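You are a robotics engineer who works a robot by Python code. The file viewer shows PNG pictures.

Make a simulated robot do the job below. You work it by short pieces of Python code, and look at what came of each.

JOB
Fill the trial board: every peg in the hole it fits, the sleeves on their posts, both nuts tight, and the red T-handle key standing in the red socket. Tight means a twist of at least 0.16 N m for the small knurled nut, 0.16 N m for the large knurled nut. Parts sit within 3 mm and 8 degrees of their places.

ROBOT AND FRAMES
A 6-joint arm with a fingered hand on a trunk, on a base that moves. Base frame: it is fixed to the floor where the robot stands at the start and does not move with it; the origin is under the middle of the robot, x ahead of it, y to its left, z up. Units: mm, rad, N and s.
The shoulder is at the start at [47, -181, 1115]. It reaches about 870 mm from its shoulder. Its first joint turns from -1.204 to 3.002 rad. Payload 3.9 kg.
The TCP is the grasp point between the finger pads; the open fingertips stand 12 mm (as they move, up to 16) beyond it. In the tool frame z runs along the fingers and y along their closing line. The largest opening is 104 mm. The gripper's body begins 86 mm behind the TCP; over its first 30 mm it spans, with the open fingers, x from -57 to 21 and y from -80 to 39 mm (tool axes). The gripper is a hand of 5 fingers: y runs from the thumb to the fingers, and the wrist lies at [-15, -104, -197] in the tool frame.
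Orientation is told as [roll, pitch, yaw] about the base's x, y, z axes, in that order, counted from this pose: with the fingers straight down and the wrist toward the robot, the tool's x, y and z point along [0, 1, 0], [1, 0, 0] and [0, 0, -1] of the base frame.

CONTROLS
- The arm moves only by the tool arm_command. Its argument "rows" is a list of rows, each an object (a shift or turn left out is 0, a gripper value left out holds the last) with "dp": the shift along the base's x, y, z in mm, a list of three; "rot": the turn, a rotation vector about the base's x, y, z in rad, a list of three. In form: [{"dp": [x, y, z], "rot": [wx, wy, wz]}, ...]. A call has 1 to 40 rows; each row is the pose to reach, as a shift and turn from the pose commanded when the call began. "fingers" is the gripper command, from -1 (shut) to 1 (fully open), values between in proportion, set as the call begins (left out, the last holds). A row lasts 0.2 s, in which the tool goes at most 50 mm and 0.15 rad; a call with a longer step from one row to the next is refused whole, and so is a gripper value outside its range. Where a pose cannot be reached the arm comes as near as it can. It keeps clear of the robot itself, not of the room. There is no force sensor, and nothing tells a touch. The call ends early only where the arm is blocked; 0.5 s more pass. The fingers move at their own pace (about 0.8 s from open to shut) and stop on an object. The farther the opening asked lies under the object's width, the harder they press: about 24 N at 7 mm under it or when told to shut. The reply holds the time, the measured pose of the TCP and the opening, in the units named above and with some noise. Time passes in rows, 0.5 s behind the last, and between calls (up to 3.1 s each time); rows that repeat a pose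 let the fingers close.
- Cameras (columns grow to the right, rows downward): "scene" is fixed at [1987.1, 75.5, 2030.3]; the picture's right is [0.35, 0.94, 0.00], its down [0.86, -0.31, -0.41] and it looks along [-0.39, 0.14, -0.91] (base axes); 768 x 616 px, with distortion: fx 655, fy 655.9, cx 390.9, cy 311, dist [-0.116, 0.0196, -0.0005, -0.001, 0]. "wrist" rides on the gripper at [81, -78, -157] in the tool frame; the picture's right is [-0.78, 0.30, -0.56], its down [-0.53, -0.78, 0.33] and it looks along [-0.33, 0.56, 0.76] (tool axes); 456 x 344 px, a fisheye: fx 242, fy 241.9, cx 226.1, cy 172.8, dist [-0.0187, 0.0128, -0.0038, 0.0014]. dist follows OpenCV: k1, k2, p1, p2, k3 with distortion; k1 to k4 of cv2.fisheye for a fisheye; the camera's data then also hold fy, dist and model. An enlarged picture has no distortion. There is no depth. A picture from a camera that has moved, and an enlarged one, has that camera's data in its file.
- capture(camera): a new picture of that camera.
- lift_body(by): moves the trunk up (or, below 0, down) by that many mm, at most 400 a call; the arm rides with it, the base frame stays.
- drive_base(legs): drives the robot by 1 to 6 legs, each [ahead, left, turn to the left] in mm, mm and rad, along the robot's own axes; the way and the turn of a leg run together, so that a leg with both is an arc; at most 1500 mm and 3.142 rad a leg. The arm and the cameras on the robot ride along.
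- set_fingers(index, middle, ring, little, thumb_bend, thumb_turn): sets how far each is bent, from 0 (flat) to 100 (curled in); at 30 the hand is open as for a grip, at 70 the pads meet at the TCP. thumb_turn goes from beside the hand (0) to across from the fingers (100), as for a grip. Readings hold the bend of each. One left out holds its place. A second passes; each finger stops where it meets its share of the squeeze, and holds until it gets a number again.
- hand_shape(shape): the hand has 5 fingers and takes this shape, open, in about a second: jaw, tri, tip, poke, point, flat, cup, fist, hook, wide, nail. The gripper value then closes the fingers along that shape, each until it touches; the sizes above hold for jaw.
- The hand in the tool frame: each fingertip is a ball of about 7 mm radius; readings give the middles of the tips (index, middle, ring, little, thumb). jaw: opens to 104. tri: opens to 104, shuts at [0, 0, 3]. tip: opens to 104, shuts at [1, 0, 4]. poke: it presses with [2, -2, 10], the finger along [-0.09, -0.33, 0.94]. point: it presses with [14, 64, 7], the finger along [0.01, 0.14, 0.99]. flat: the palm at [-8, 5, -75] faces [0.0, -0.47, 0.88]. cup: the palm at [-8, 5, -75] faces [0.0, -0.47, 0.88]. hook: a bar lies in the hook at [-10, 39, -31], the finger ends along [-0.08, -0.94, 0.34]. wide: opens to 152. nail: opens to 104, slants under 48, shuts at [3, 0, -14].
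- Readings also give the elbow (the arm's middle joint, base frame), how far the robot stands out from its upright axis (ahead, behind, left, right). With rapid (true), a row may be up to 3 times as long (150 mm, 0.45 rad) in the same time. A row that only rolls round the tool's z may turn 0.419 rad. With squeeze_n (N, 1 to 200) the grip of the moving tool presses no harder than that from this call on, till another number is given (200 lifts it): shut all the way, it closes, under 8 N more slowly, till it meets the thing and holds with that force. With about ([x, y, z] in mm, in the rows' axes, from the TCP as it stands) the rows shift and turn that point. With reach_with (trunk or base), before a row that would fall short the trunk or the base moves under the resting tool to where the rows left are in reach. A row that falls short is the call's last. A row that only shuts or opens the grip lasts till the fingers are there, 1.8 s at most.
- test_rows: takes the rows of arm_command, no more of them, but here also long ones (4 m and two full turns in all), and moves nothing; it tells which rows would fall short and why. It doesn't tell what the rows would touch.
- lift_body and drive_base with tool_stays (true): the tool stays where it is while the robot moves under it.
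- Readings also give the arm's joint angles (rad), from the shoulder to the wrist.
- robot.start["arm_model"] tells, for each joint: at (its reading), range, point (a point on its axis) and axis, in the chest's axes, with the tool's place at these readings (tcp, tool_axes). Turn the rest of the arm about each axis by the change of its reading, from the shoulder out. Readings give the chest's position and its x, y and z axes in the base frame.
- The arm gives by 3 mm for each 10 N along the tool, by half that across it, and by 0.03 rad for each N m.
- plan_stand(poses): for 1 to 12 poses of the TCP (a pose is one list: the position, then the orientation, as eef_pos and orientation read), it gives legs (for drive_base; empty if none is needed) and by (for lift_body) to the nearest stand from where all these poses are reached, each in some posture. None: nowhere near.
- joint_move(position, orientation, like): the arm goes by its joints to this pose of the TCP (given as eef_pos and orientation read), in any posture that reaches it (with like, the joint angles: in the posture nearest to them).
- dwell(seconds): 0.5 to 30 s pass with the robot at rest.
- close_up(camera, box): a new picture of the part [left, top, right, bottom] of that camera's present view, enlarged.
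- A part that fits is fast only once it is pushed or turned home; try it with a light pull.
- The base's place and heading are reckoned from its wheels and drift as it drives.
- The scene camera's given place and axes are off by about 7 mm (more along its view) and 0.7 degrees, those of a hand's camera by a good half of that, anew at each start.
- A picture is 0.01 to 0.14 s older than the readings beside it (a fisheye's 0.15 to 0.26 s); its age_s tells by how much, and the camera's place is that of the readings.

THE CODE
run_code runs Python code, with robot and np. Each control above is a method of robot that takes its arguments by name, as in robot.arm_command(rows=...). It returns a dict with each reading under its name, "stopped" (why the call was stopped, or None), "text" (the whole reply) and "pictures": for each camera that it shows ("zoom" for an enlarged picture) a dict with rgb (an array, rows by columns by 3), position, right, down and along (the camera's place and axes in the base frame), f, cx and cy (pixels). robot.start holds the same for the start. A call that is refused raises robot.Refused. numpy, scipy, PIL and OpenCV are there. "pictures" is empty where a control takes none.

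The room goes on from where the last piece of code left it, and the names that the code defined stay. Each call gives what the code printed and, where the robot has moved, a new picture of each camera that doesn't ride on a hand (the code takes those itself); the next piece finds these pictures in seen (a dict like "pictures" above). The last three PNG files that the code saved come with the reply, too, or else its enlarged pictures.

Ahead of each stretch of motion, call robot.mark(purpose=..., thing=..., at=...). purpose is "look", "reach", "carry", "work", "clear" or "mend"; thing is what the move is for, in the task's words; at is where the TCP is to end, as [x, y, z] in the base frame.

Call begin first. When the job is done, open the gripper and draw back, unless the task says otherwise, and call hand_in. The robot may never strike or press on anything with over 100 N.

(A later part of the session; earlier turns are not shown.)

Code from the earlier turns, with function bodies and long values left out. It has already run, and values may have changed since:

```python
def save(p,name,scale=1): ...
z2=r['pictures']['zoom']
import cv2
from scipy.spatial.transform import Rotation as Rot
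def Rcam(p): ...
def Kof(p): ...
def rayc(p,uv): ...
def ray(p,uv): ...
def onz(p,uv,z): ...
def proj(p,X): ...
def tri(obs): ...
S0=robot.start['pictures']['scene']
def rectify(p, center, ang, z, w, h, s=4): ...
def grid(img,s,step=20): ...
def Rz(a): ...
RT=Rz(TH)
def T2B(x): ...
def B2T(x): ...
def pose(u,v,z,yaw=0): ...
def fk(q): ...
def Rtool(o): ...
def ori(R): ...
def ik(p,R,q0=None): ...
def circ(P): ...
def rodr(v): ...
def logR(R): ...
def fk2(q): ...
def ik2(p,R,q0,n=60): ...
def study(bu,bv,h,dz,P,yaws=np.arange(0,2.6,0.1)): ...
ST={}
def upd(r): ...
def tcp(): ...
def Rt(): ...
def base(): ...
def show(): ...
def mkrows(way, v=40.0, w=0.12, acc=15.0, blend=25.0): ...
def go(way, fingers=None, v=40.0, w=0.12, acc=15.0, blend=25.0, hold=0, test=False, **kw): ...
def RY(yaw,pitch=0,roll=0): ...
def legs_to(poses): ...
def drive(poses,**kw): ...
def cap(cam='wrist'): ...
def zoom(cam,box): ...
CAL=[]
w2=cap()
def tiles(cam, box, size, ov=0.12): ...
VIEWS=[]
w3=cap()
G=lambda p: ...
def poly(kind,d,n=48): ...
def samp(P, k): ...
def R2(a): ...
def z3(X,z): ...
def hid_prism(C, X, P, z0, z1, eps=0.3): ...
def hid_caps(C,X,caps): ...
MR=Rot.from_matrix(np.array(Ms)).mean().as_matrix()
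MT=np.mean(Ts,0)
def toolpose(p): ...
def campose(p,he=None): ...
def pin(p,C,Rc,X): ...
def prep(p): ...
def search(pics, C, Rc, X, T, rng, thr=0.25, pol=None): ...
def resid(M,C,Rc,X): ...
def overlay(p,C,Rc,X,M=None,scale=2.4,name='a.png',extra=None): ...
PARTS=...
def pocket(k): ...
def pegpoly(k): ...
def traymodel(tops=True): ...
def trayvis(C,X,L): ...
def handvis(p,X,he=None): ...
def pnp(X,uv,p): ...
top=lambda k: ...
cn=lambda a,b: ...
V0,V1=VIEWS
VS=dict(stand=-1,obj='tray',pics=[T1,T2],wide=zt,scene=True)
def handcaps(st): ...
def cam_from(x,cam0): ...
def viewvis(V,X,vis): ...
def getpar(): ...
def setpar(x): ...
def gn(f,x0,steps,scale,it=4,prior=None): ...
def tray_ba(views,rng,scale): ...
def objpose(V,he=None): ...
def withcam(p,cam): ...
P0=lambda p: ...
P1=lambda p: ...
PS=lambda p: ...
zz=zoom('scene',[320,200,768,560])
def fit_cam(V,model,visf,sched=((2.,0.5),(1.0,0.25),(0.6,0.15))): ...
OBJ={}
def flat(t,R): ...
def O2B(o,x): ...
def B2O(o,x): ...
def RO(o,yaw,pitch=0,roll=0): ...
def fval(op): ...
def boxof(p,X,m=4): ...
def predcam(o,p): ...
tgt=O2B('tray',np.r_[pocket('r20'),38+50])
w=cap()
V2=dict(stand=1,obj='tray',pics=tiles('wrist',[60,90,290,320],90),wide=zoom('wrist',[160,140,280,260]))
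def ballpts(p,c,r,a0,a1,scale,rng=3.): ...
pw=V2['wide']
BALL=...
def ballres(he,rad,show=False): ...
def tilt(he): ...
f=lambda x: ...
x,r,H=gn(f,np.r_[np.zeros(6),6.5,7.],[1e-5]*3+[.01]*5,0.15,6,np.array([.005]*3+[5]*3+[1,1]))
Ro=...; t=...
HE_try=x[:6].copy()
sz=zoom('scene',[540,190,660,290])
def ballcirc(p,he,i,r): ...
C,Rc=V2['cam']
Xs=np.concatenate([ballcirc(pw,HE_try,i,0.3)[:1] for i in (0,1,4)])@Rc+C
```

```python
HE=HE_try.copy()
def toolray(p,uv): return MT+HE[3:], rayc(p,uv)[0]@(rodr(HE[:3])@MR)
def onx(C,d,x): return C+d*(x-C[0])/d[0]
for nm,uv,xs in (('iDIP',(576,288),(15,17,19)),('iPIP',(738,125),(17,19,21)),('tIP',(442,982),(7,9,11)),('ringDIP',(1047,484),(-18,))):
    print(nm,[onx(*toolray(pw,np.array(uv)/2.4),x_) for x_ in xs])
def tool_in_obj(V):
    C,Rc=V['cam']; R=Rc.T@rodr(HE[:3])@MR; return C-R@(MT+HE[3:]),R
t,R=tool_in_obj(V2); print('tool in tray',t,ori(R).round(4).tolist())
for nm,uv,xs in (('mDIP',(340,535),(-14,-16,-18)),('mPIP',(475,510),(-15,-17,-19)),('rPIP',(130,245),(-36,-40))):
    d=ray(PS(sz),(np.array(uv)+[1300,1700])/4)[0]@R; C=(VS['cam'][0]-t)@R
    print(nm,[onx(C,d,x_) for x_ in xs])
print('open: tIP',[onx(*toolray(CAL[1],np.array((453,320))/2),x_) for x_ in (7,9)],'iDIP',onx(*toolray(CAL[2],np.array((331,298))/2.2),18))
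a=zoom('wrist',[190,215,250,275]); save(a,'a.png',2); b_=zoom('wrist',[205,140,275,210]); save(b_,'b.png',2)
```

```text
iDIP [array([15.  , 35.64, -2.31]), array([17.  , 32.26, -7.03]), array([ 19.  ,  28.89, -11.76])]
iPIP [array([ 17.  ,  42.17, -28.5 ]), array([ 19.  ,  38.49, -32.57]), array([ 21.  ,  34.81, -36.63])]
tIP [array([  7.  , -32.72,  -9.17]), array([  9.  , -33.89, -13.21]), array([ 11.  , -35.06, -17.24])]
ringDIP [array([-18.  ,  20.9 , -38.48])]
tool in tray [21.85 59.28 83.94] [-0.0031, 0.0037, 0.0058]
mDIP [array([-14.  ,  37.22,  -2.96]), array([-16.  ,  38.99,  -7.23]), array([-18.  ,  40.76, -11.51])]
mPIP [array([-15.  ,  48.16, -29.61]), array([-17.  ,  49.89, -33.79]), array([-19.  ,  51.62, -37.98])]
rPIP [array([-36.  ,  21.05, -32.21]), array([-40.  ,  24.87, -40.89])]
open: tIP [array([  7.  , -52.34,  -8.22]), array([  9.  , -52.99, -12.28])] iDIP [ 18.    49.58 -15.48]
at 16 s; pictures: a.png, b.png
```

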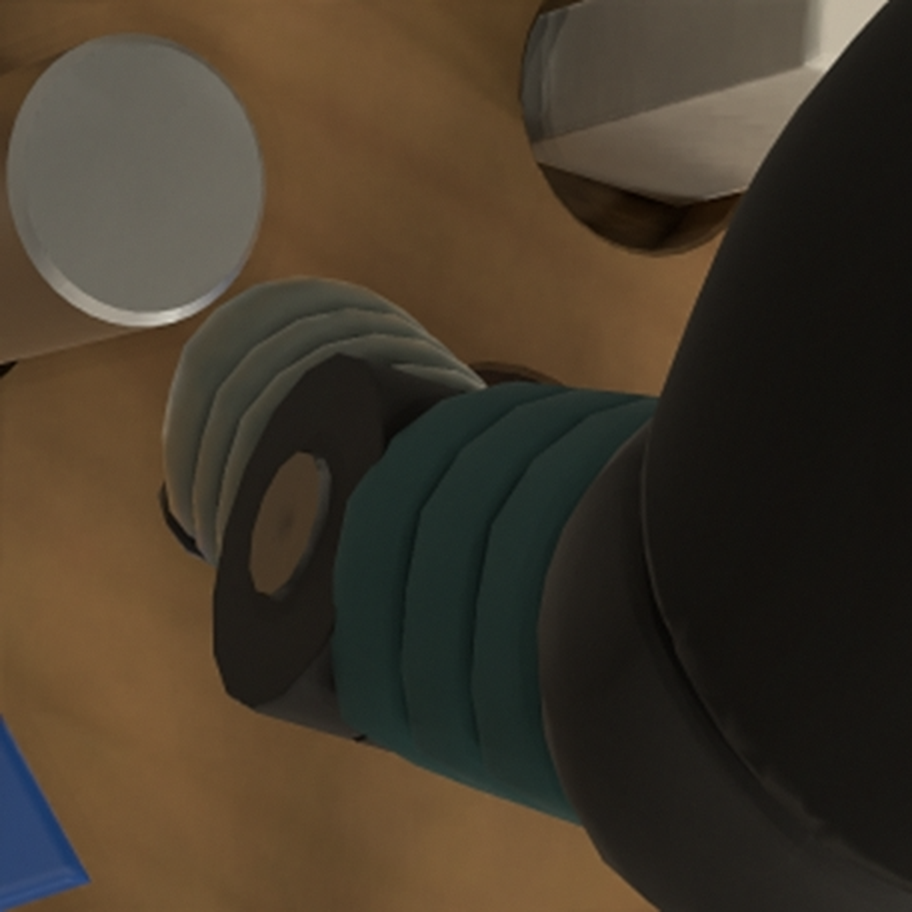

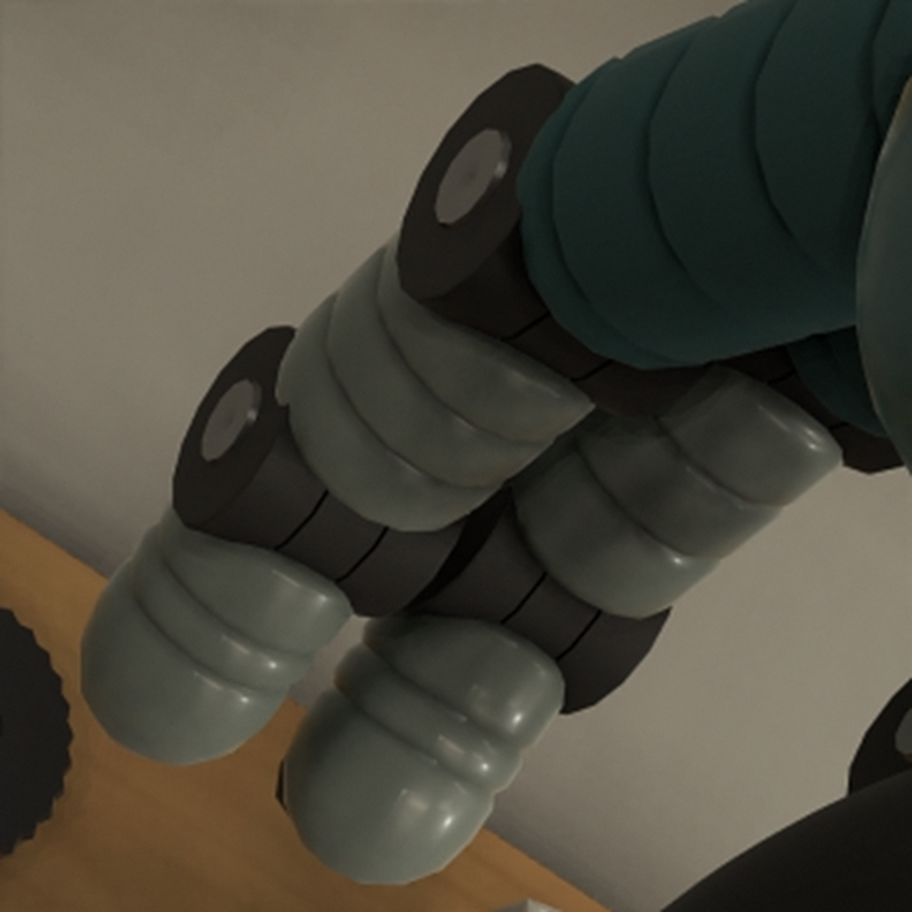

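```python
def d_poly(P,x):
    E=np.roll(P,-1,0)-P; t=np.clip(((x[:,None]-P)*E).sum(2)/(E*E).sum(1),0,1)
    d=np.linalg.norm(x[:,None]-P-t[...,None]*E,axis=2).min(1)
    ins=(E[:,0]*(x[:,None,1]-P[:,1])-E[:,1]*(x[:,None,0]-P[:,0])>=0).all(1)
    return np.where(ins,0,d)
def d_prism(P,top,X): return np.hypot(d_poly(P,X[:,:2]),np.maximum(X[:,2]-top,0))
def fingerpts(op):
    yf=op/2+5.8; yt=-(op/2+7.5); out=[]
    for x,z,l0 in ((7.8,3.5,40),(-8.4,4.4,50)):
        l=np.radians(min(l0+1.6*(24.7-yf),72)); tip=np.array([x,yf,z]); dip=tip+19.5*np.array([0,np.sin(l),-np.cos(l)]); pip=np.array([x,min(dip[1]+12,52),-34])
        for f in np.linspace(0,1,7): out+=[np.r_[tip*(1-f)+dip*f,7.8],np.r_[dip*(1-f)+pip*f,8.3]]
    l=np.radians(26+1.4*(26.3+yt)); tip=np.array([0.3,yt,2.8]); ip=tip+18*np.array([0,-np.sin(l),-np.cos(l)])
    for f in np.linspace(0,1,7): out+=[np.r_[tip*(1-f)+ip*f,8.8+f*0.7],np.r_[ip+f*np.array([0,-6,-25]),10]]
    return np.array(out)
def gripgeo(k,rel):
    # tips' y when closed on the part turned by rel against the tool; gives opening and the part's y in the tool
    q=PARTS[k]; P=poly(q['kind'],q['dims'])@R2(rel).T; ys=np.arange(40,-5,-0.1)
    yf=np.mean([ys[np.argmax(d_poly(P,np.c_[ys,np.full(len(ys),s)])<6.8)] for s in (-8,8)])
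    yt=ys[np.argmax(d_poly(P,np.c_[-ys,0*ys])<7.2)]
    return yf+yt-13.3,-(yf-yt)/2-0.85
def room(k,yaw,others,c,ztcp,extra=6,roll=0,rel=0):
    op,cy=gripgeo(k,rel); F=fingerpts(op+extra); R=Rtool([0,0,yaw])@rodr([0,roll,0]); X=(F[:,:3]-[0,cy,0])@R.T+np.r_[c,ztcp]
    return min([((d_prism(P,h,X)-F[:,3]).min(),n) for n,P,h in others]+[(99,'')])
def trayothers(k,gone=()): return [(n,pegpoly(n),q['h']) for n,q in PARTS.items() if q['where']=='tray' and n!=k and n not in gone]
for k,d in dict(tri=[26],sq12=[12],sq16=[16],sq20=[20],hex20=[19.8],hex15=[14.8],rectL=[14,27],rectS=[12,20],trap=[16,26,14],ell=[16,28],D=[16,26],r12=[12],r16=[16],r20=[20],r24=[24]).items():
    PARTS[k]['dims']=np.array(d,float); PARTS[k]['h']=37.4
gone=[]
for k in ['r20','r24','r16','rectS','hex15','D','sq20','trap','r12','ell','tri','sq12','sq16','hex20','rectL']:
    q=PARTS[k]; per={'round':0.3,'sq':np.pi/2,'hex':np.pi/3,'tri':2*np.pi/3}.get(q['kind'],np.pi)
    ys=[q['yaw']+i*per for i in range(-5,6) if abs(q['yaw']+i*per)<1.6]
    print(k,np.round(gripgeo(k,0),1),[(round(float(y),2),round(float(room(k,y,trayothers(k,gone),pocket(k)+q['off'],34)[0]),1)) for y in ys]); gone.append(k)
```

```text
r20 [18.6  0.4] [(-1.5, 3.6), (-1.2, 4.4), (-0.9, 11.4), (-0.6, 8.9), (-0.3, 2.1), (0.0, -2.7), (0.3, 0.6), (0.6, 7.1), (0.9, 14.2), (1.2, 9.1), (1.5, 8.5)]
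r24 [22.8  0.3] [(-1.5, 18.7), (-1.2, 18.2), (-0.9, 17.0), (-0.6, 8.8), (-0.3, 2.2), (0.0, -0.1), (0.3, 2.4), (0.6, 9.9), (0.9, 18.0), (1.2, 21.5), (1.5, 19.6)]
r16 [14.3  0.6] [(-1.5, 9.6), (-1.2, 12.1), (-0.9, 18.8), (-0.6, 13.9), (-0.3, 10.1), (0.0, 8.7), (0.3, 10.0), (0.6, 13.6), (0.9, 13.1), (1.2, 8.7), (1.5, 7.8)]
rectS [12.7 -0.6] [(0.21, -0.4)]
hex15 [14.3 -0. ] [(-0.88, 15.7), (0.17, 7.5), (1.22, 21.7)]
D [14.9  0.3] [(0.64, 12.0)]
sq20 [20.7 -0.6] [(-1.33, 20.2), (0.24, -2.0)]
trap [16.6 -0.6] [(0.63, 9.7)]
r12 [9.8 0.8] [(-1.5, 17.9), (-1.2, 17.4), (-0.9, 13.6), (-0.6, 6.3), (-0.3, 0.1), (0.0, -0.4), (0.3, 2.2), (0.6, 7.1), (0.9, 14.4), (1.2, 22.1), (1.5, 19.5)]
ell [15.6 -0.1] [(0.65, 4.4)]
tri [16.1 -0.8] [(-0.24, 5.1)]
sq12 [12.3 -0.4] [(-0.24, 32.1), (1.33, 12.6)]
sq16 [16.7 -0.6] [(-0.29, 28.2), (1.28, 13.4)]
hex20 [20.1 -0.4] [(-1.29, -1.4), (-0.24, 10.4), (0.81, 10.8)]
rectL [14.7 -0.6] [(0.19, 33.0)]
at 16 s; pictures: none, as the robot has not moved
```

```python
CUR={}
def sync(p=None):
    if p is None: CUR['p'],CUR['R']=tcp(),Rt()
    else: CUR['p'],CUR['R']=toolpose(p)
def go(way,fingers=None,v=40.,w=0.12,acc=15.,blend=25.,hold=0,test=False,**kw):
    p0,Rr=CUR['p'],CUR['R']; W=[]; last=np.zeros(3)
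    for p,R in way:
        if R is not None: last=logR(R@Rr.T)
        W.append((np.array(p,float)-p0,last))
    rows=mkrows(W,v,w,acc,blend); rows+=[rows[-1]]*hold
    if test: return robot.test_rows(rows=rows)
    if fingers is not None: kw['fingers']=float(fingers)
    r=upd(robot.arm_command(rows=rows,**kw))
    CUR['p']=p0+W[-1][0]; CUR['R']=rodr(W[-1][1])@Rr
    if r.get('stopped'): sync(); raise RuntimeError('stopped: '+str(r['stopped']))
    return r
def O2B(o,x): t,R=OBJ[o]; return t+R@np.array(x,float)
def B2O(o,x): t,R=OBJ[o]; return (np.array(x,float)-t)@R
def RO(o,yaw,roll=0,pitch=0): return OBJ[o][1]@Rtool([0,0,yaw])@rodr([0,roll,0])@rodr([pitch,0,0])
MODELS={'tray':(traymodel,trayvis)}
def look(o,size=95,sched=((3,1),(1.5,0.4),(0.7,0.15)),coarse=False,verbose=True):
    w=cap(); mf,vf=MODELS[o]; model=mf(); X=model[0]
    if coarse: coarse_fit(o,w)
    C,Rc=predcam(o,w); Xb=X@OBJ[o][1].T+OBJ[o][0]; ok=handvis(w,Xb); uv=proj(w,Xb[ok]); uv=uv[(uv[:,0]>5)&(uv[:,0]<451)&(uv[:,1]>5)&(uv[:,1]<339)]
    lo,hi=np.percentile(uv,1,axis=0)-4,np.percentile(uv,99,axis=0)+4
    V=dict(obj=o,stand=STAND[0],pics=tiles('wrist',[*lo,*hi],size),cam=(C,Rc),plain=w)
    fit_cam(V,model,vf,sched); old=OBJ[o]; OBJ[o]=objpose(V); sync(w); VIEWS.append(V)
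    t,R=tool_in_obj(V); V['tool']=(t,R)
    if verbose: print(o,'n',V['n'],'res %.2f'%V['res'],'tool',t,ori(R).round(3).tolist(),'| obj',B2T(OBJ[o][0]),Rot.from_matrix(RT.T@OBJ[o][1]).as_euler('xyz').round(4).tolist())
    return V
STAND=[1]
OBJ['tray']=objpose(V2); sync(pw)
def grasp_pose(k,yaw,z,rel=0,roll=0):
    op,cy=gripgeo(k,rel); R=Rtool([0,0,yaw])@rodr([0,roll,0])
    return np.r_[pocket(k)+PARTS[k]['off'],z]-R@np.array([0,cy,3.5]),R,op
k='r20'; gp,gR,op=grasp_pose(k,0.55,38-7.5); print(gp)
robot.mark(purpose='reach',thing='20 mm round peg',at=[float(a) for a in O2B('tray',gp)])
go([(O2B('tray',gp+[0,0,22]),OBJ['tray'][1]@gR)],fingers=fval(op+6),hold=1); show(); print(ST['fingertips'])
V=look('tray'); a=zoom('wrist',[170,160,280,270]); save(a,'a.png',2.2); save(zoom('scene',[545,205,660,297]),'b.png',1.3)
```

```text
[21.13 58.01 34.  ]
t 17.3 tcpT [1437.24  967.09  853.5 ] oriT [0.0, -0.006, 0.523] open 23.8 base [ 689.02 1049.69    0.41] elbowT [1044.62  890.35  990.2 ] q [0.822, 0.321, 0.0, 1.126, 0.41, -1.272, -0.26]
[[9.7, 19.5, 3.9], [-8.9, 20.3, 4.2], [-24.7, -6.6, -54.3], [-35.3, -7.7, -61.8], [-0.2, -19.8, 3.2]]
tray n 773 res 0.11 tool [22.01 57.93 60.42] [-0.001, -0.005, 0.511] | obj [1418.65  907.71  792.68] [0.0014, 0.0038, 0.0134]
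at 17 s; pictures: scene, a.png, b.png
```

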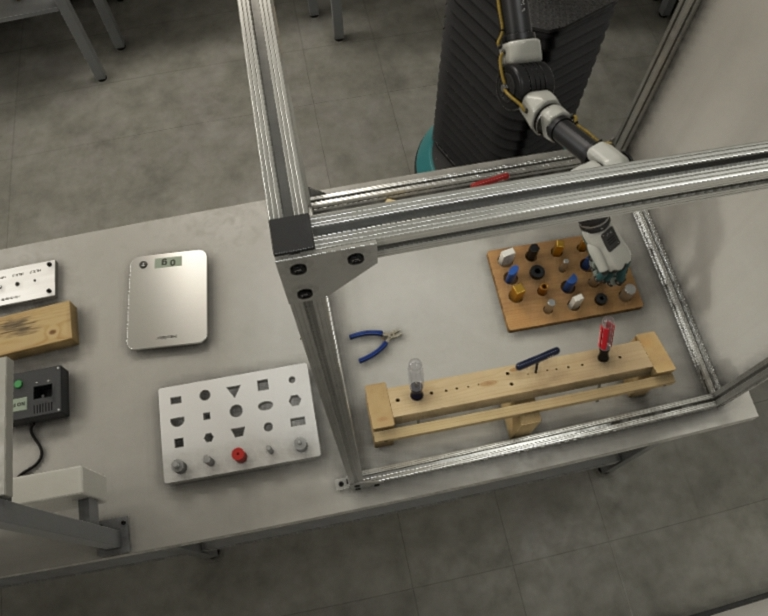

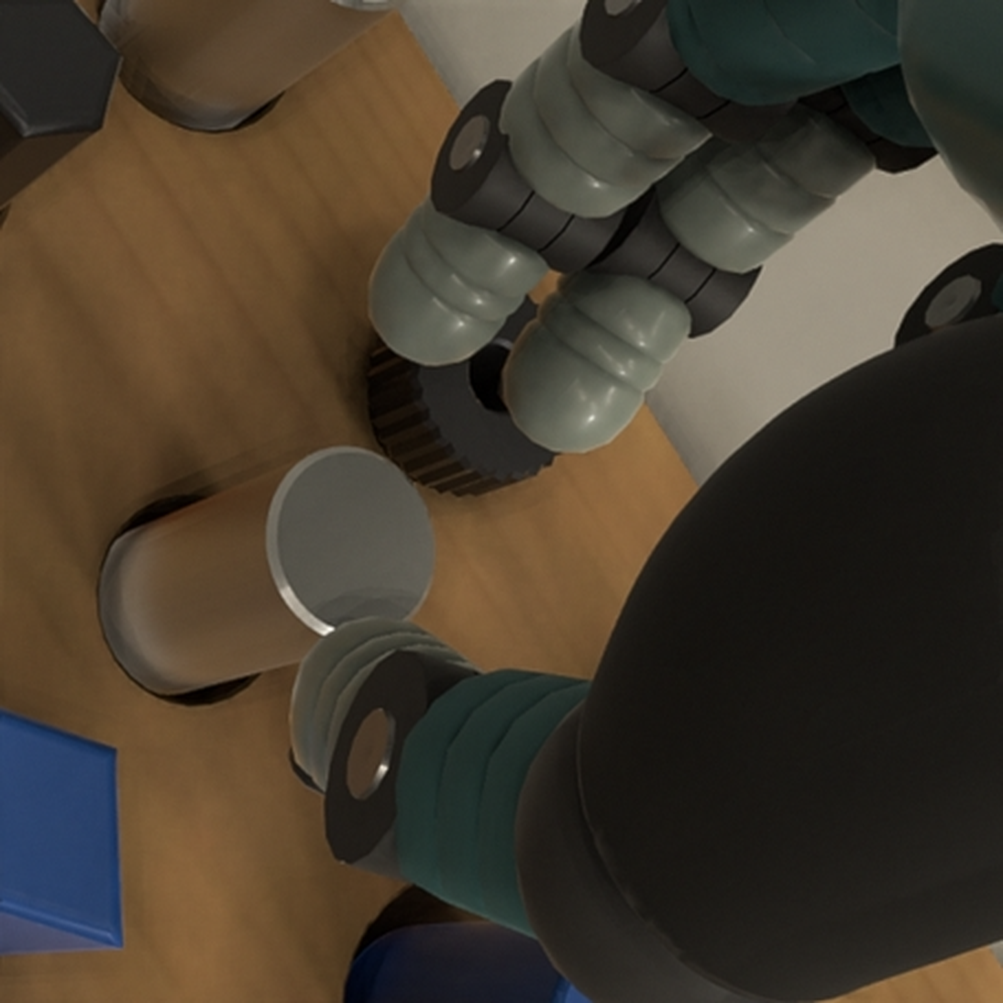

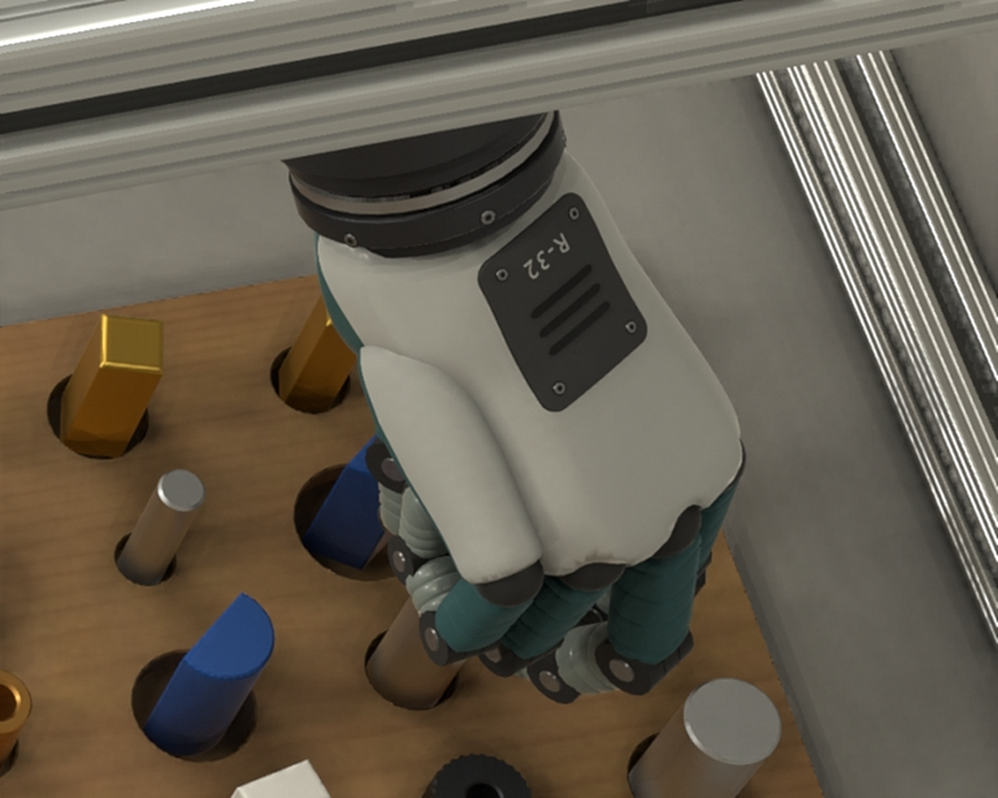

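```python
upd(robot.dwell(seconds=0.5)); show(); print(ST['fingertips'])
V=look('tray'); print(B2T(CUR['p']),ori(RT.T@CUR['R']).round(4).tolist())
for V in VIEWS[1:]:
    p=V['pics'][0]; st=p['st']; t,R=toolpose(p); q=np.array(st['joint angles']); pp,RR,_,_=fk2(q); cp=np.array(st['chest position']); ca=np.array(st['chest axes']).T
    print('cam-based',B2T(t),ori(RT.T@R).round(4).tolist(),'reading',B2T(st['eef_pos']),'fk',B2T(ca@pp+cp),ori(RT.T@ca@RR).round(4).tolist(),st['chest position'])
```

```text
t 17.8 tcpT [1437.02  967.15  853.4 ] oriT [0.002, -0.006, 0.521] open 23.8 base [ 689.02 1049.69    0.41] elbowT [1044.62  890.35  990.2 ] q [0.822, 0.321, 0.0, 1.126, 0.41, -1.272, -0.258]
[[9.7, 19.5, 3.9], [-8.9, 20.3, 4.2], [-24.7, -6.6, -54.3], [-35.3, -7.7, -61.8], [-0.2, -19.8, 3.2]]
tray n 777 res 0.11 tool [21.42 58.07 58.55] [0.003, -0.003, 0.546] | obj [1417.12  908.31  794.4 ] [0.0001, 0.0005, -0.0231]
[1439.9   965.85  852.94] [0.0037, -0.0022, 0.523]
cam-based [1345.75  965.03 1004.58] [0.0005, 0.006, 0.001] reading [1345.95  964.89 1004.6 ] fk [1342.25  968.33 1007.63] [-0.0021, 0.0034, -0.0006] [835.4, 923.4, 1200.4]
cam-based [1438.73  967.63  878.09] [-0.0038, 0.0038, -0.016] reading [1438.41  967.37  878.4 ] fk [1435.67  970.93  882.6 ] [-0.0049, 0.0009, -0.0197] [835.7, 923.4, 1200.5]
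cam-based [1440.12  965.84  853.1 ] [0.0021, -0.0025, 0.5247] reading [1437.24  967.09  853.5 ] fk [1435.46  967.94  856.38] [-0.0009, -0.0048, 0.5222] [836.0, 922.1, 1199.9]
cam-based [1439.9   965.85  852.94] [0.0037, -0.0022, 0.523] reading [1437.02  967.15  853.4 ] fk [1435.47  968.01  856.46] [0.0002, -0.0049, 0.5206] [836.0, 922.1, 1199.9]
at 18 s; pictures: scene, 114_zoom.png, 115_zoom.png, 116_zoom.png
```

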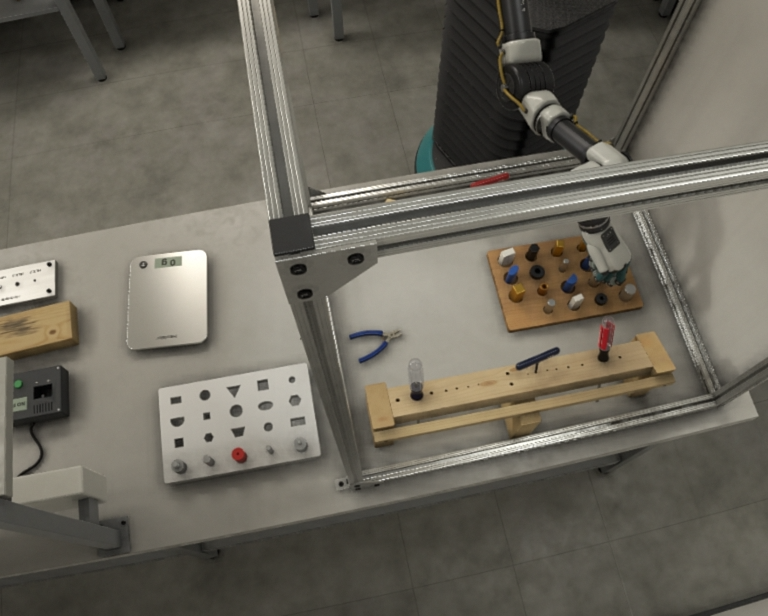

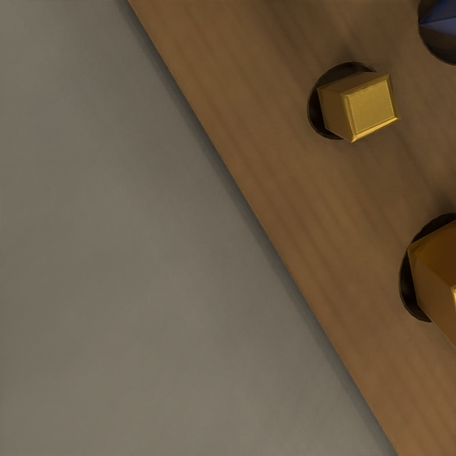

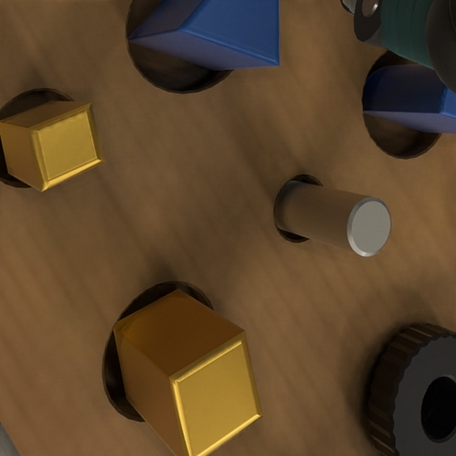

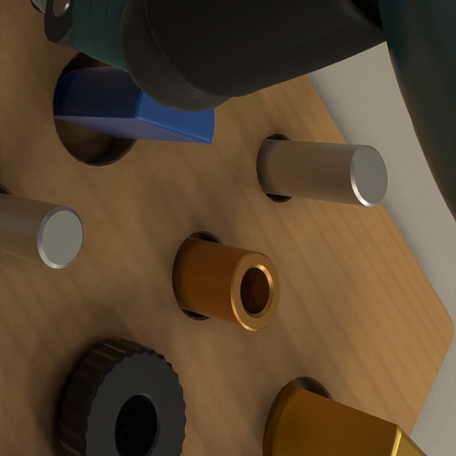

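```python
go([(O2B('tray',gp),OBJ['tray'][1]@gR)],v=12,acc=5,hold=2); show(); print(ST['fingertips'])
V=look('tray'); print('want',gp); a=zoom('wrist',[170,160,280,270]); save(a,'a.png',2.2); save(zoom('scene',[545,205,660,297]),'b.png',1.3)
```

```text
t 19.1 tcpT [1436.53  967.07  828.3 ] oriT [0.005, -0.002, 0.52] open 23.8 base [ 689.02 1049.69    0.41] elbowT [1039.76  892.92  987.3 ] q [0.806, 0.312, 0.0, 1.075, 0.408, -1.21, -0.276]
[[9.7, 19.5, 3.9], [-8.9, 20.3, 4.2], [-24.7, -6.6, -54.3], [-35.3, -7.7, -61.8], [-0.2, -19.8, 3.2]]
tray n 710 res 0.10 tool [20.9  59.36 33.53] [0.004, -0.002, 0.544] | obj [1415.91  907.75  795.14] [0.001, 0.0003, -0.0238]
want [21.13 58.01 34.  ]
at 19 s; pictures: scene, a.png, b.png
```

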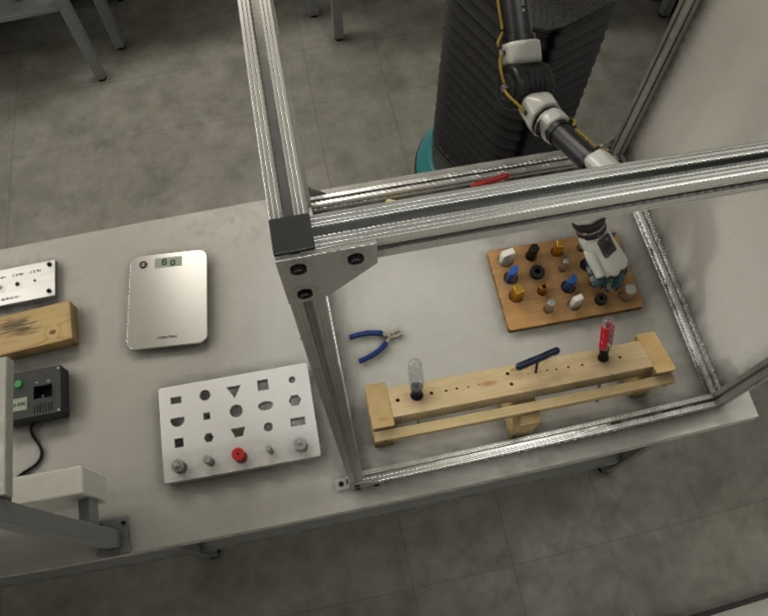

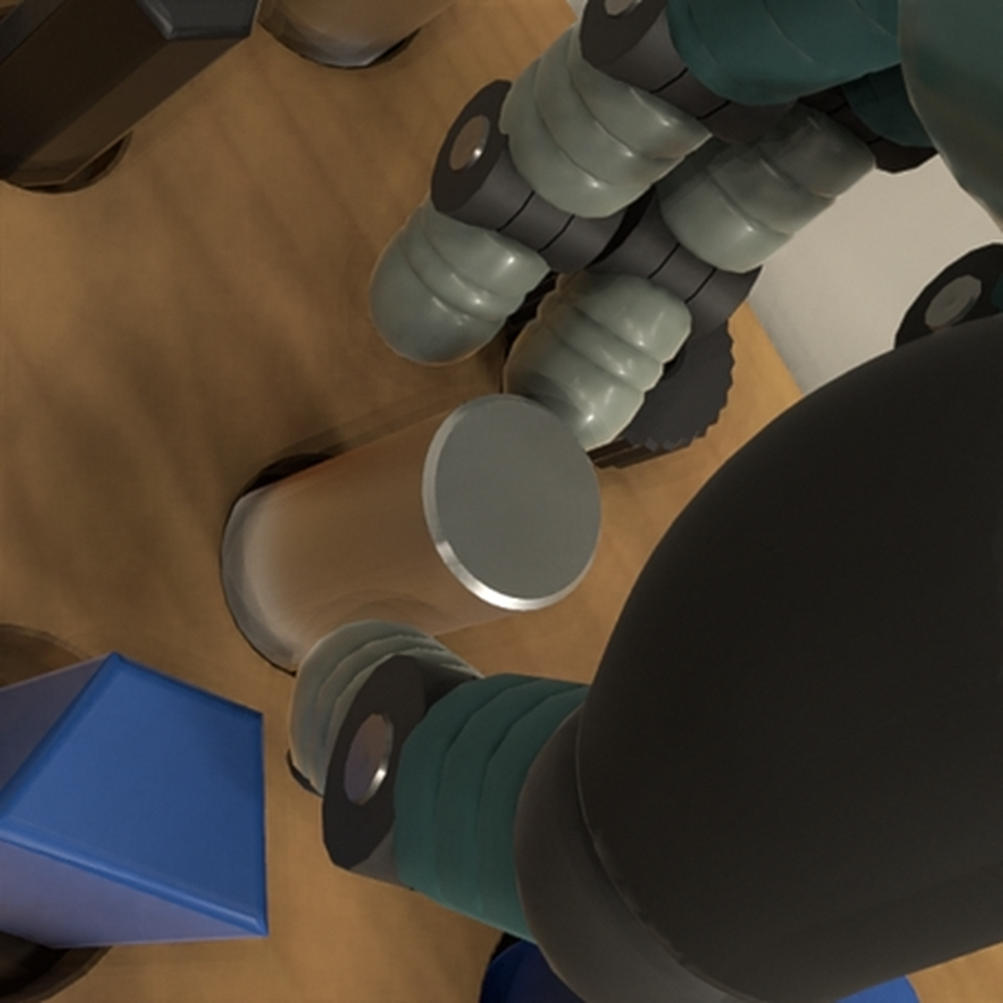

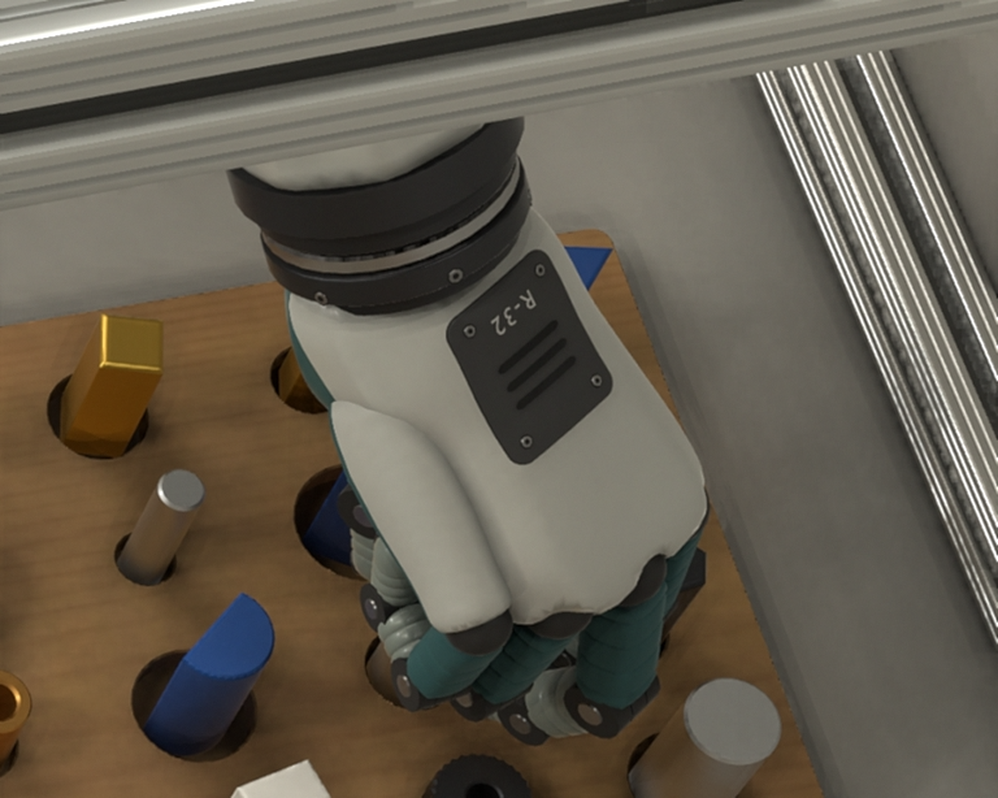

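```python
go([(O2B('tray',gp),OBJ['tray'][1]@gR)],fingers=-1,squeeze_n=12,hold=5); show(); print(ST['fingertips'])
V=look('tray'); print('want',gp); a=zoom('wrist',[170,160,280,270]); save(a,'a.png',2.2); Vg=V; Vg['peg']=a
```

```text
t 20.8 tcpT [1438.08  964.99  829.3 ] oriT [-0.0, 0.003, 0.529] open 12.3 base [ 689.02 1049.69    0.41] elbowT [1040.85  889.86  989.8 ] q [0.812, 0.312, 0.0, 1.07, 0.408, -1.216, -0.288]
[[8.8, 10.4, 4.6], [-9.7, 13.4, 3.7], [-24.7, -6.2, -63.3], [-36.0, -7.1, -68.5], [0.1, -14.4, 2.1]]
tray n 720 res 0.11 tool [21.17 57.52 34.02] [-0.001, 0.005, 0.553] | obj [1416.63  907.92  794.41] [-0.0002, -0.0026, -0.0237]
want [21.13 58.01 34.  ]
at 21 s; pictures: scene, a.png
```

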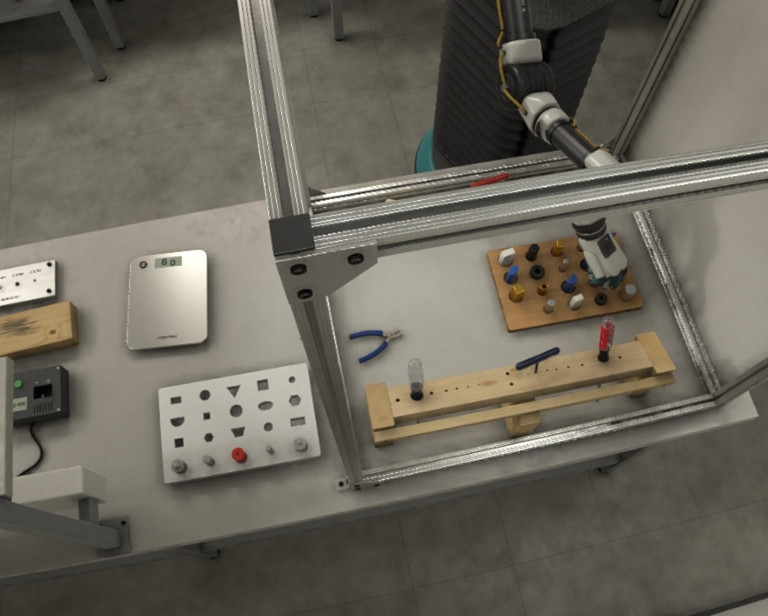

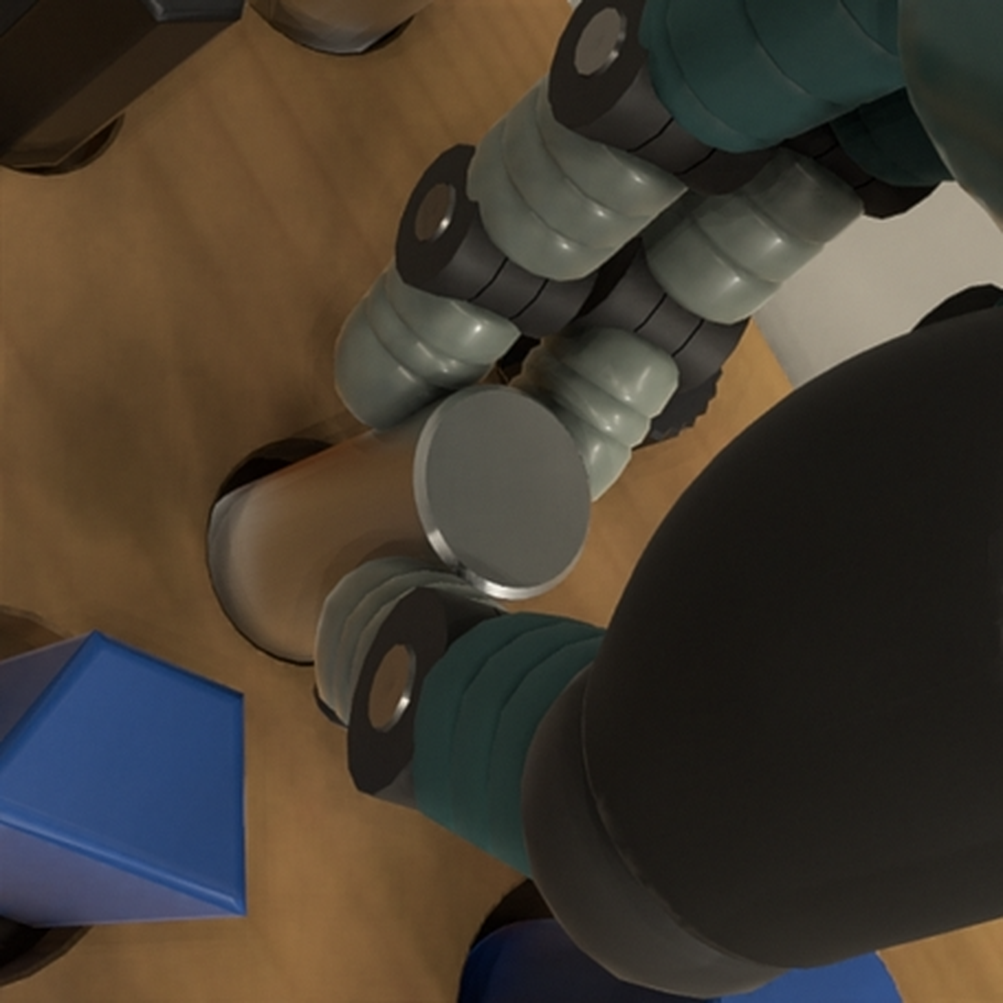

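```python
def carry_pose(x=570,y=-336,z=1004,yaw=-0.4):
    b=np.array(ST['robot x, y, heading']); return np.r_[b[:2],0]+Rz(b[2])@np.array([x,y,z]),Rtool([0,0,b[2]+yaw])
robot.mark(purpose='carry',thing='20 mm round peg',at=[float(a) for a in O2B('tray',[190-70,-714-58,45])])
cp,cR=carry_pose()
go([(CUR['p']+[0,0,55],None),(cp,cR)],v=35,acc=7,blend=20,hold=2); show(); print(ST['fingertips'])
V=look('tray'); a=zoom('wrist',[165,180,250,265]); save(a,'a.png',2.2); save(V['plain'],'b.png',2)
```

```text
t 23.3 tcpT [1344.81  964.41 1005.  ] oriT [0.001, -0.004, 0.008] open 12.3 base [ 689.02 1049.69    0.41] elbowT [1028.42  922.1   974.4 ] q [0.78, 0.215, 0.0, 1.752, -0.024, -1.854, 0.29]
[[8.8, 10.4, 4.6], [-9.7, 13.4, 3.7], [-25.0, -4.6, -64.9], [-36.9, -6.4, -70.4], [0.1, -14.4, 2.1]]
tray n 743 res 0.13 tool [-72.25  55.58 210.05] [0.001, -0.006, 0.034] | obj [1416.74  907.67  794.29] [-0.0011, 0.0017, -0.0226]
at 23 s; pictures: scene, a.png, b.png
```

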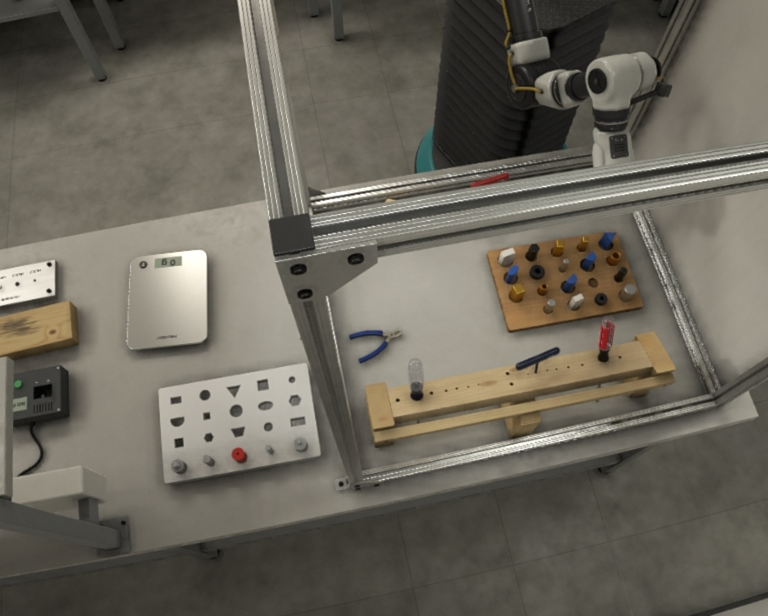

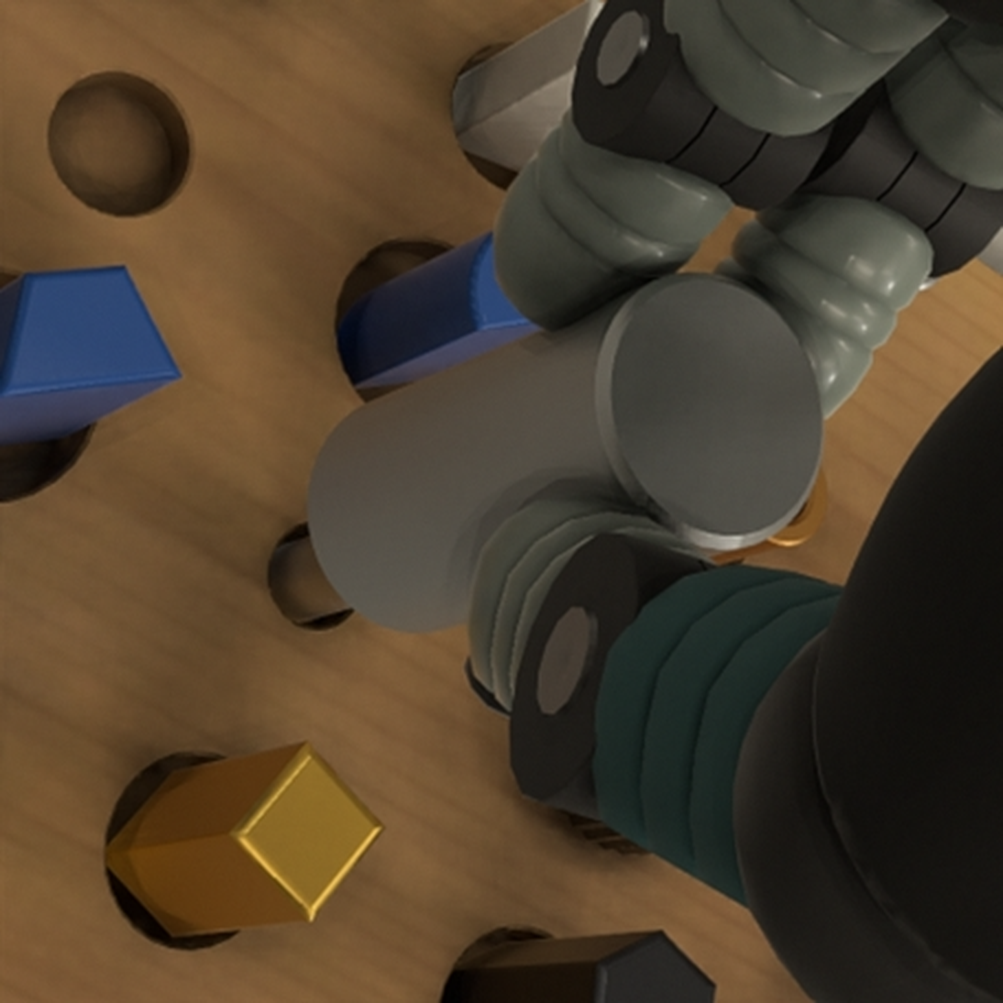

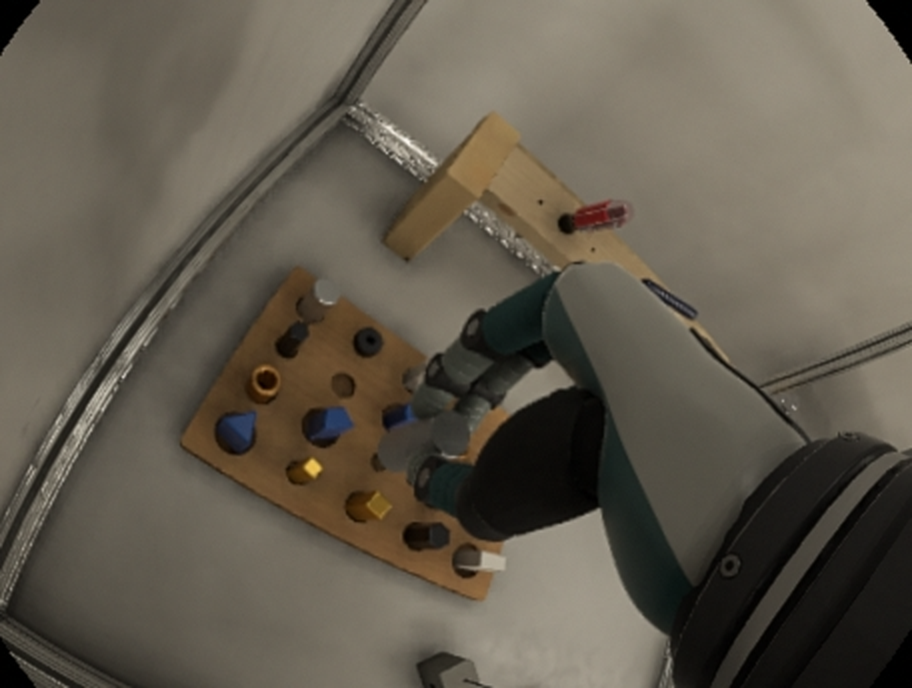

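```python
def pegedges(k,C,Lp=None):
    # edges of a part in its own frame (top at z=0) as seen from C
    q=PARTS[k]; Lp=q['len'] if Lp is None else Lp; c=q.get('cham',0.7); P=poly(q['kind'],q['dims']); x,t=samp(P,12); n=np.c_[t[:,1],-t[:,0]]
    X=[z3(x,-c)]; T=[z3(t,0)]; L=['top']*len(x)
    fr=((C[:2]-x)*n).sum(1)/np.linalg.norm(C[:2]-x,axis=1)>0.08
    X.append(z3(x[fr],-Lp+c)); T.append(z3(t[fr],0)); L+=['bot']*fr.sum()
    PP=poly(q['kind'],q['dims'],360) if q['kind'] in('round','ell') else P
    E=np.roll(PP,-1,0)-PP; N=np.c_[E[:,1],-E[:,0]]; f=((C[:2]-PP)*N).sum(1)>0; fp=np.roll(f,1)
    vs=[(i,'sil') for i in range(len(PP)) if f[i]!=fp[i]]
    if len(PP)<=6: vs+=[(i,'crease') for i in range(len(PP)) if f[i] and fp[i]]
    elif q['kind']=='D': vs+=[(i,'crease') for i in (0,32) if f[i] and fp[i]]
    for i,nm in vs:
        zs=np.linspace(-3,-Lp+3,26); X.append(np.c_[np.tile(PP[i],(26,1)),zs]); T.append(np.tile([0,0,1.],(26,1))); L+=[nm]*26
    return np.concatenate(X),np.concatenate(T),np.array(L)
def toolcam(): return MT+HE[3:],rodr(HE[:3])@MR
def pegpose(x,P0_): # P0_: (t,R) of the part's top in the tool frame
    return P0_[0]+x[:3],rodr(x[3:6])@P0_[1]
def thumbcaps(st):
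    f=np.array(st['fingertips'][4]); ip=f+[0,-11,-14]
    return [(f+[0,-1.5,0],ip,10.3),(ip,ip+[0,-6,-25],12.5)]
def fit_peg(k,pics,P0_,sched=((2.5,.7),(1.2,.3),(0.6,.15),(0.5,.12)),freeL=False,zs=0.3,name='a.png',thr=0.08,nobot=False,zmin=None):
    Ct,Rtc=toolcam(); x=np.zeros(7); q=PARTS[k]; L0=q['len']; st=pics[0]['st']
    for rng,sc in sched:
        t,R=pegpose(x,P0_); C=R.T@(Ct-t); X,T,L=pegedges(k,C,L0+x[6]); isb=(L=='bot'); X0=X.copy(); X0[isb,2]+=x[6]
        ok=~hid_caps(Ct,X@R.T+t,thumbcaps(st))
        if zmin is not None: ok&=X[:,2]>zmin
        I=np.where(ok)[0]; M=search(pics,C,Rtc@R,X[I],T[I],rng,thr=thr); M[:,0]=I[M[:,0].astype(int)]
        def f(y):
            t,R=pegpose(y,P0_); Xy=X0.copy(); Xy[isb,2]-=y[6]
            return np.r_[resid(M,Ct,Rtc,Xy@R.T+t)]
        pr=np.array([3,3,zs,.08,.08,.001 if q['kind']=='round' else .1,5 if freeL else .001])
        y=x.copy()
        for _ in range(3):
            r=f(y); stp=np.array([.01]*3+[1e-4]*3+[.01]); J=np.array([(f(y+np.eye(7)[i]*stp[i])-r)/stp[i] for i in range(7)]).T; dx=np.zeros(7)
            for _2 in range(6):
                w=0.15/(1+((r+J@dx)/sc)**2)/sc**2; H=(J*w[:,None]).T@J+np.diag(1/pr**2); dx=-np.linalg.solve(H,(J*w[:,None]).T@r+y/pr**2)
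            y=y+dx
        x=y
    t,R=pegpose(x,P0_); r=f(x); Xy=X0.copy(); Xy[isb,2]-=x[6]
    if name: overlay(pics[0],Ct,Rtc,(Xy@R.T+t)[I],M,name=name,scale=2.2)
    lab=L[M[:,0].astype(int)]
    print('peg',k,'top',t,'bottom',t+R@[0,0,-L0-x[6]],'turn',x[3:6].round(3).tolist(),'len %.1f'%(L0+x[6]),'res',{l:(int((lab==l).sum()),round(float(np.median(np.abs(r[lab==l]))),2)) for l in set(lab)},'sd',np.sqrt(np.diag(np.linalg.inv(H))).round(3).tolist())
    return (t,R),L0+x[6]
def peg_prior(k,V):
    t,R=V['tool']; q=PARTS[k]; return R.T@(np.r_[pocket(k)+q['off'],q['top']]-t),R.T@Rz(q['yaw'])
for n,q in PARTS.items():
    q['len']=50.; q['top']=38.
PARTS['r20']['where']='hand'
Pp=peg_prior('r20',Vg); print(Pp[0])
Pg,_=fit_peg('r20',[Vg['peg']],Pp,zmin=-33,name='b.png')
Ph,Lp=fit_peg('r20',[a],Pp,freeL=True,sched=((4,1.5),(2.5,.7),(1.2,.3),(0.6,.15),(0.5,.12)))
```

```text
[ 0.43  0.61 -3.98]
peg r20 top [-0.32  0.57 -3.99] bottom [ 0.17 -0.7  45.99] turn [0.03, 0.008, -0.0] len 50.0 res {np.str_('top'): (40, 0.03), np.str_('sil'): (18, 0.03)} sd [0.167, 0.172, 0.292, 0.012, 0.01, 0.001, 0.001]
peg r20 top [-0.35  0.46 -3.96] bottom [ 0.25 -0.32 41.71] turn [0.022, 0.012, -0.0] len 45.7 res {np.str_('top'): (40, 0.03), np.str_('sil'): (26, 0.04), np.str_('bot'): (21, 0.02)} sd [0.16, 0.173, 0.283, 0.009, 0.008, 0.001, 0.948]
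at 23 s; pictures: b.png, a.png
```

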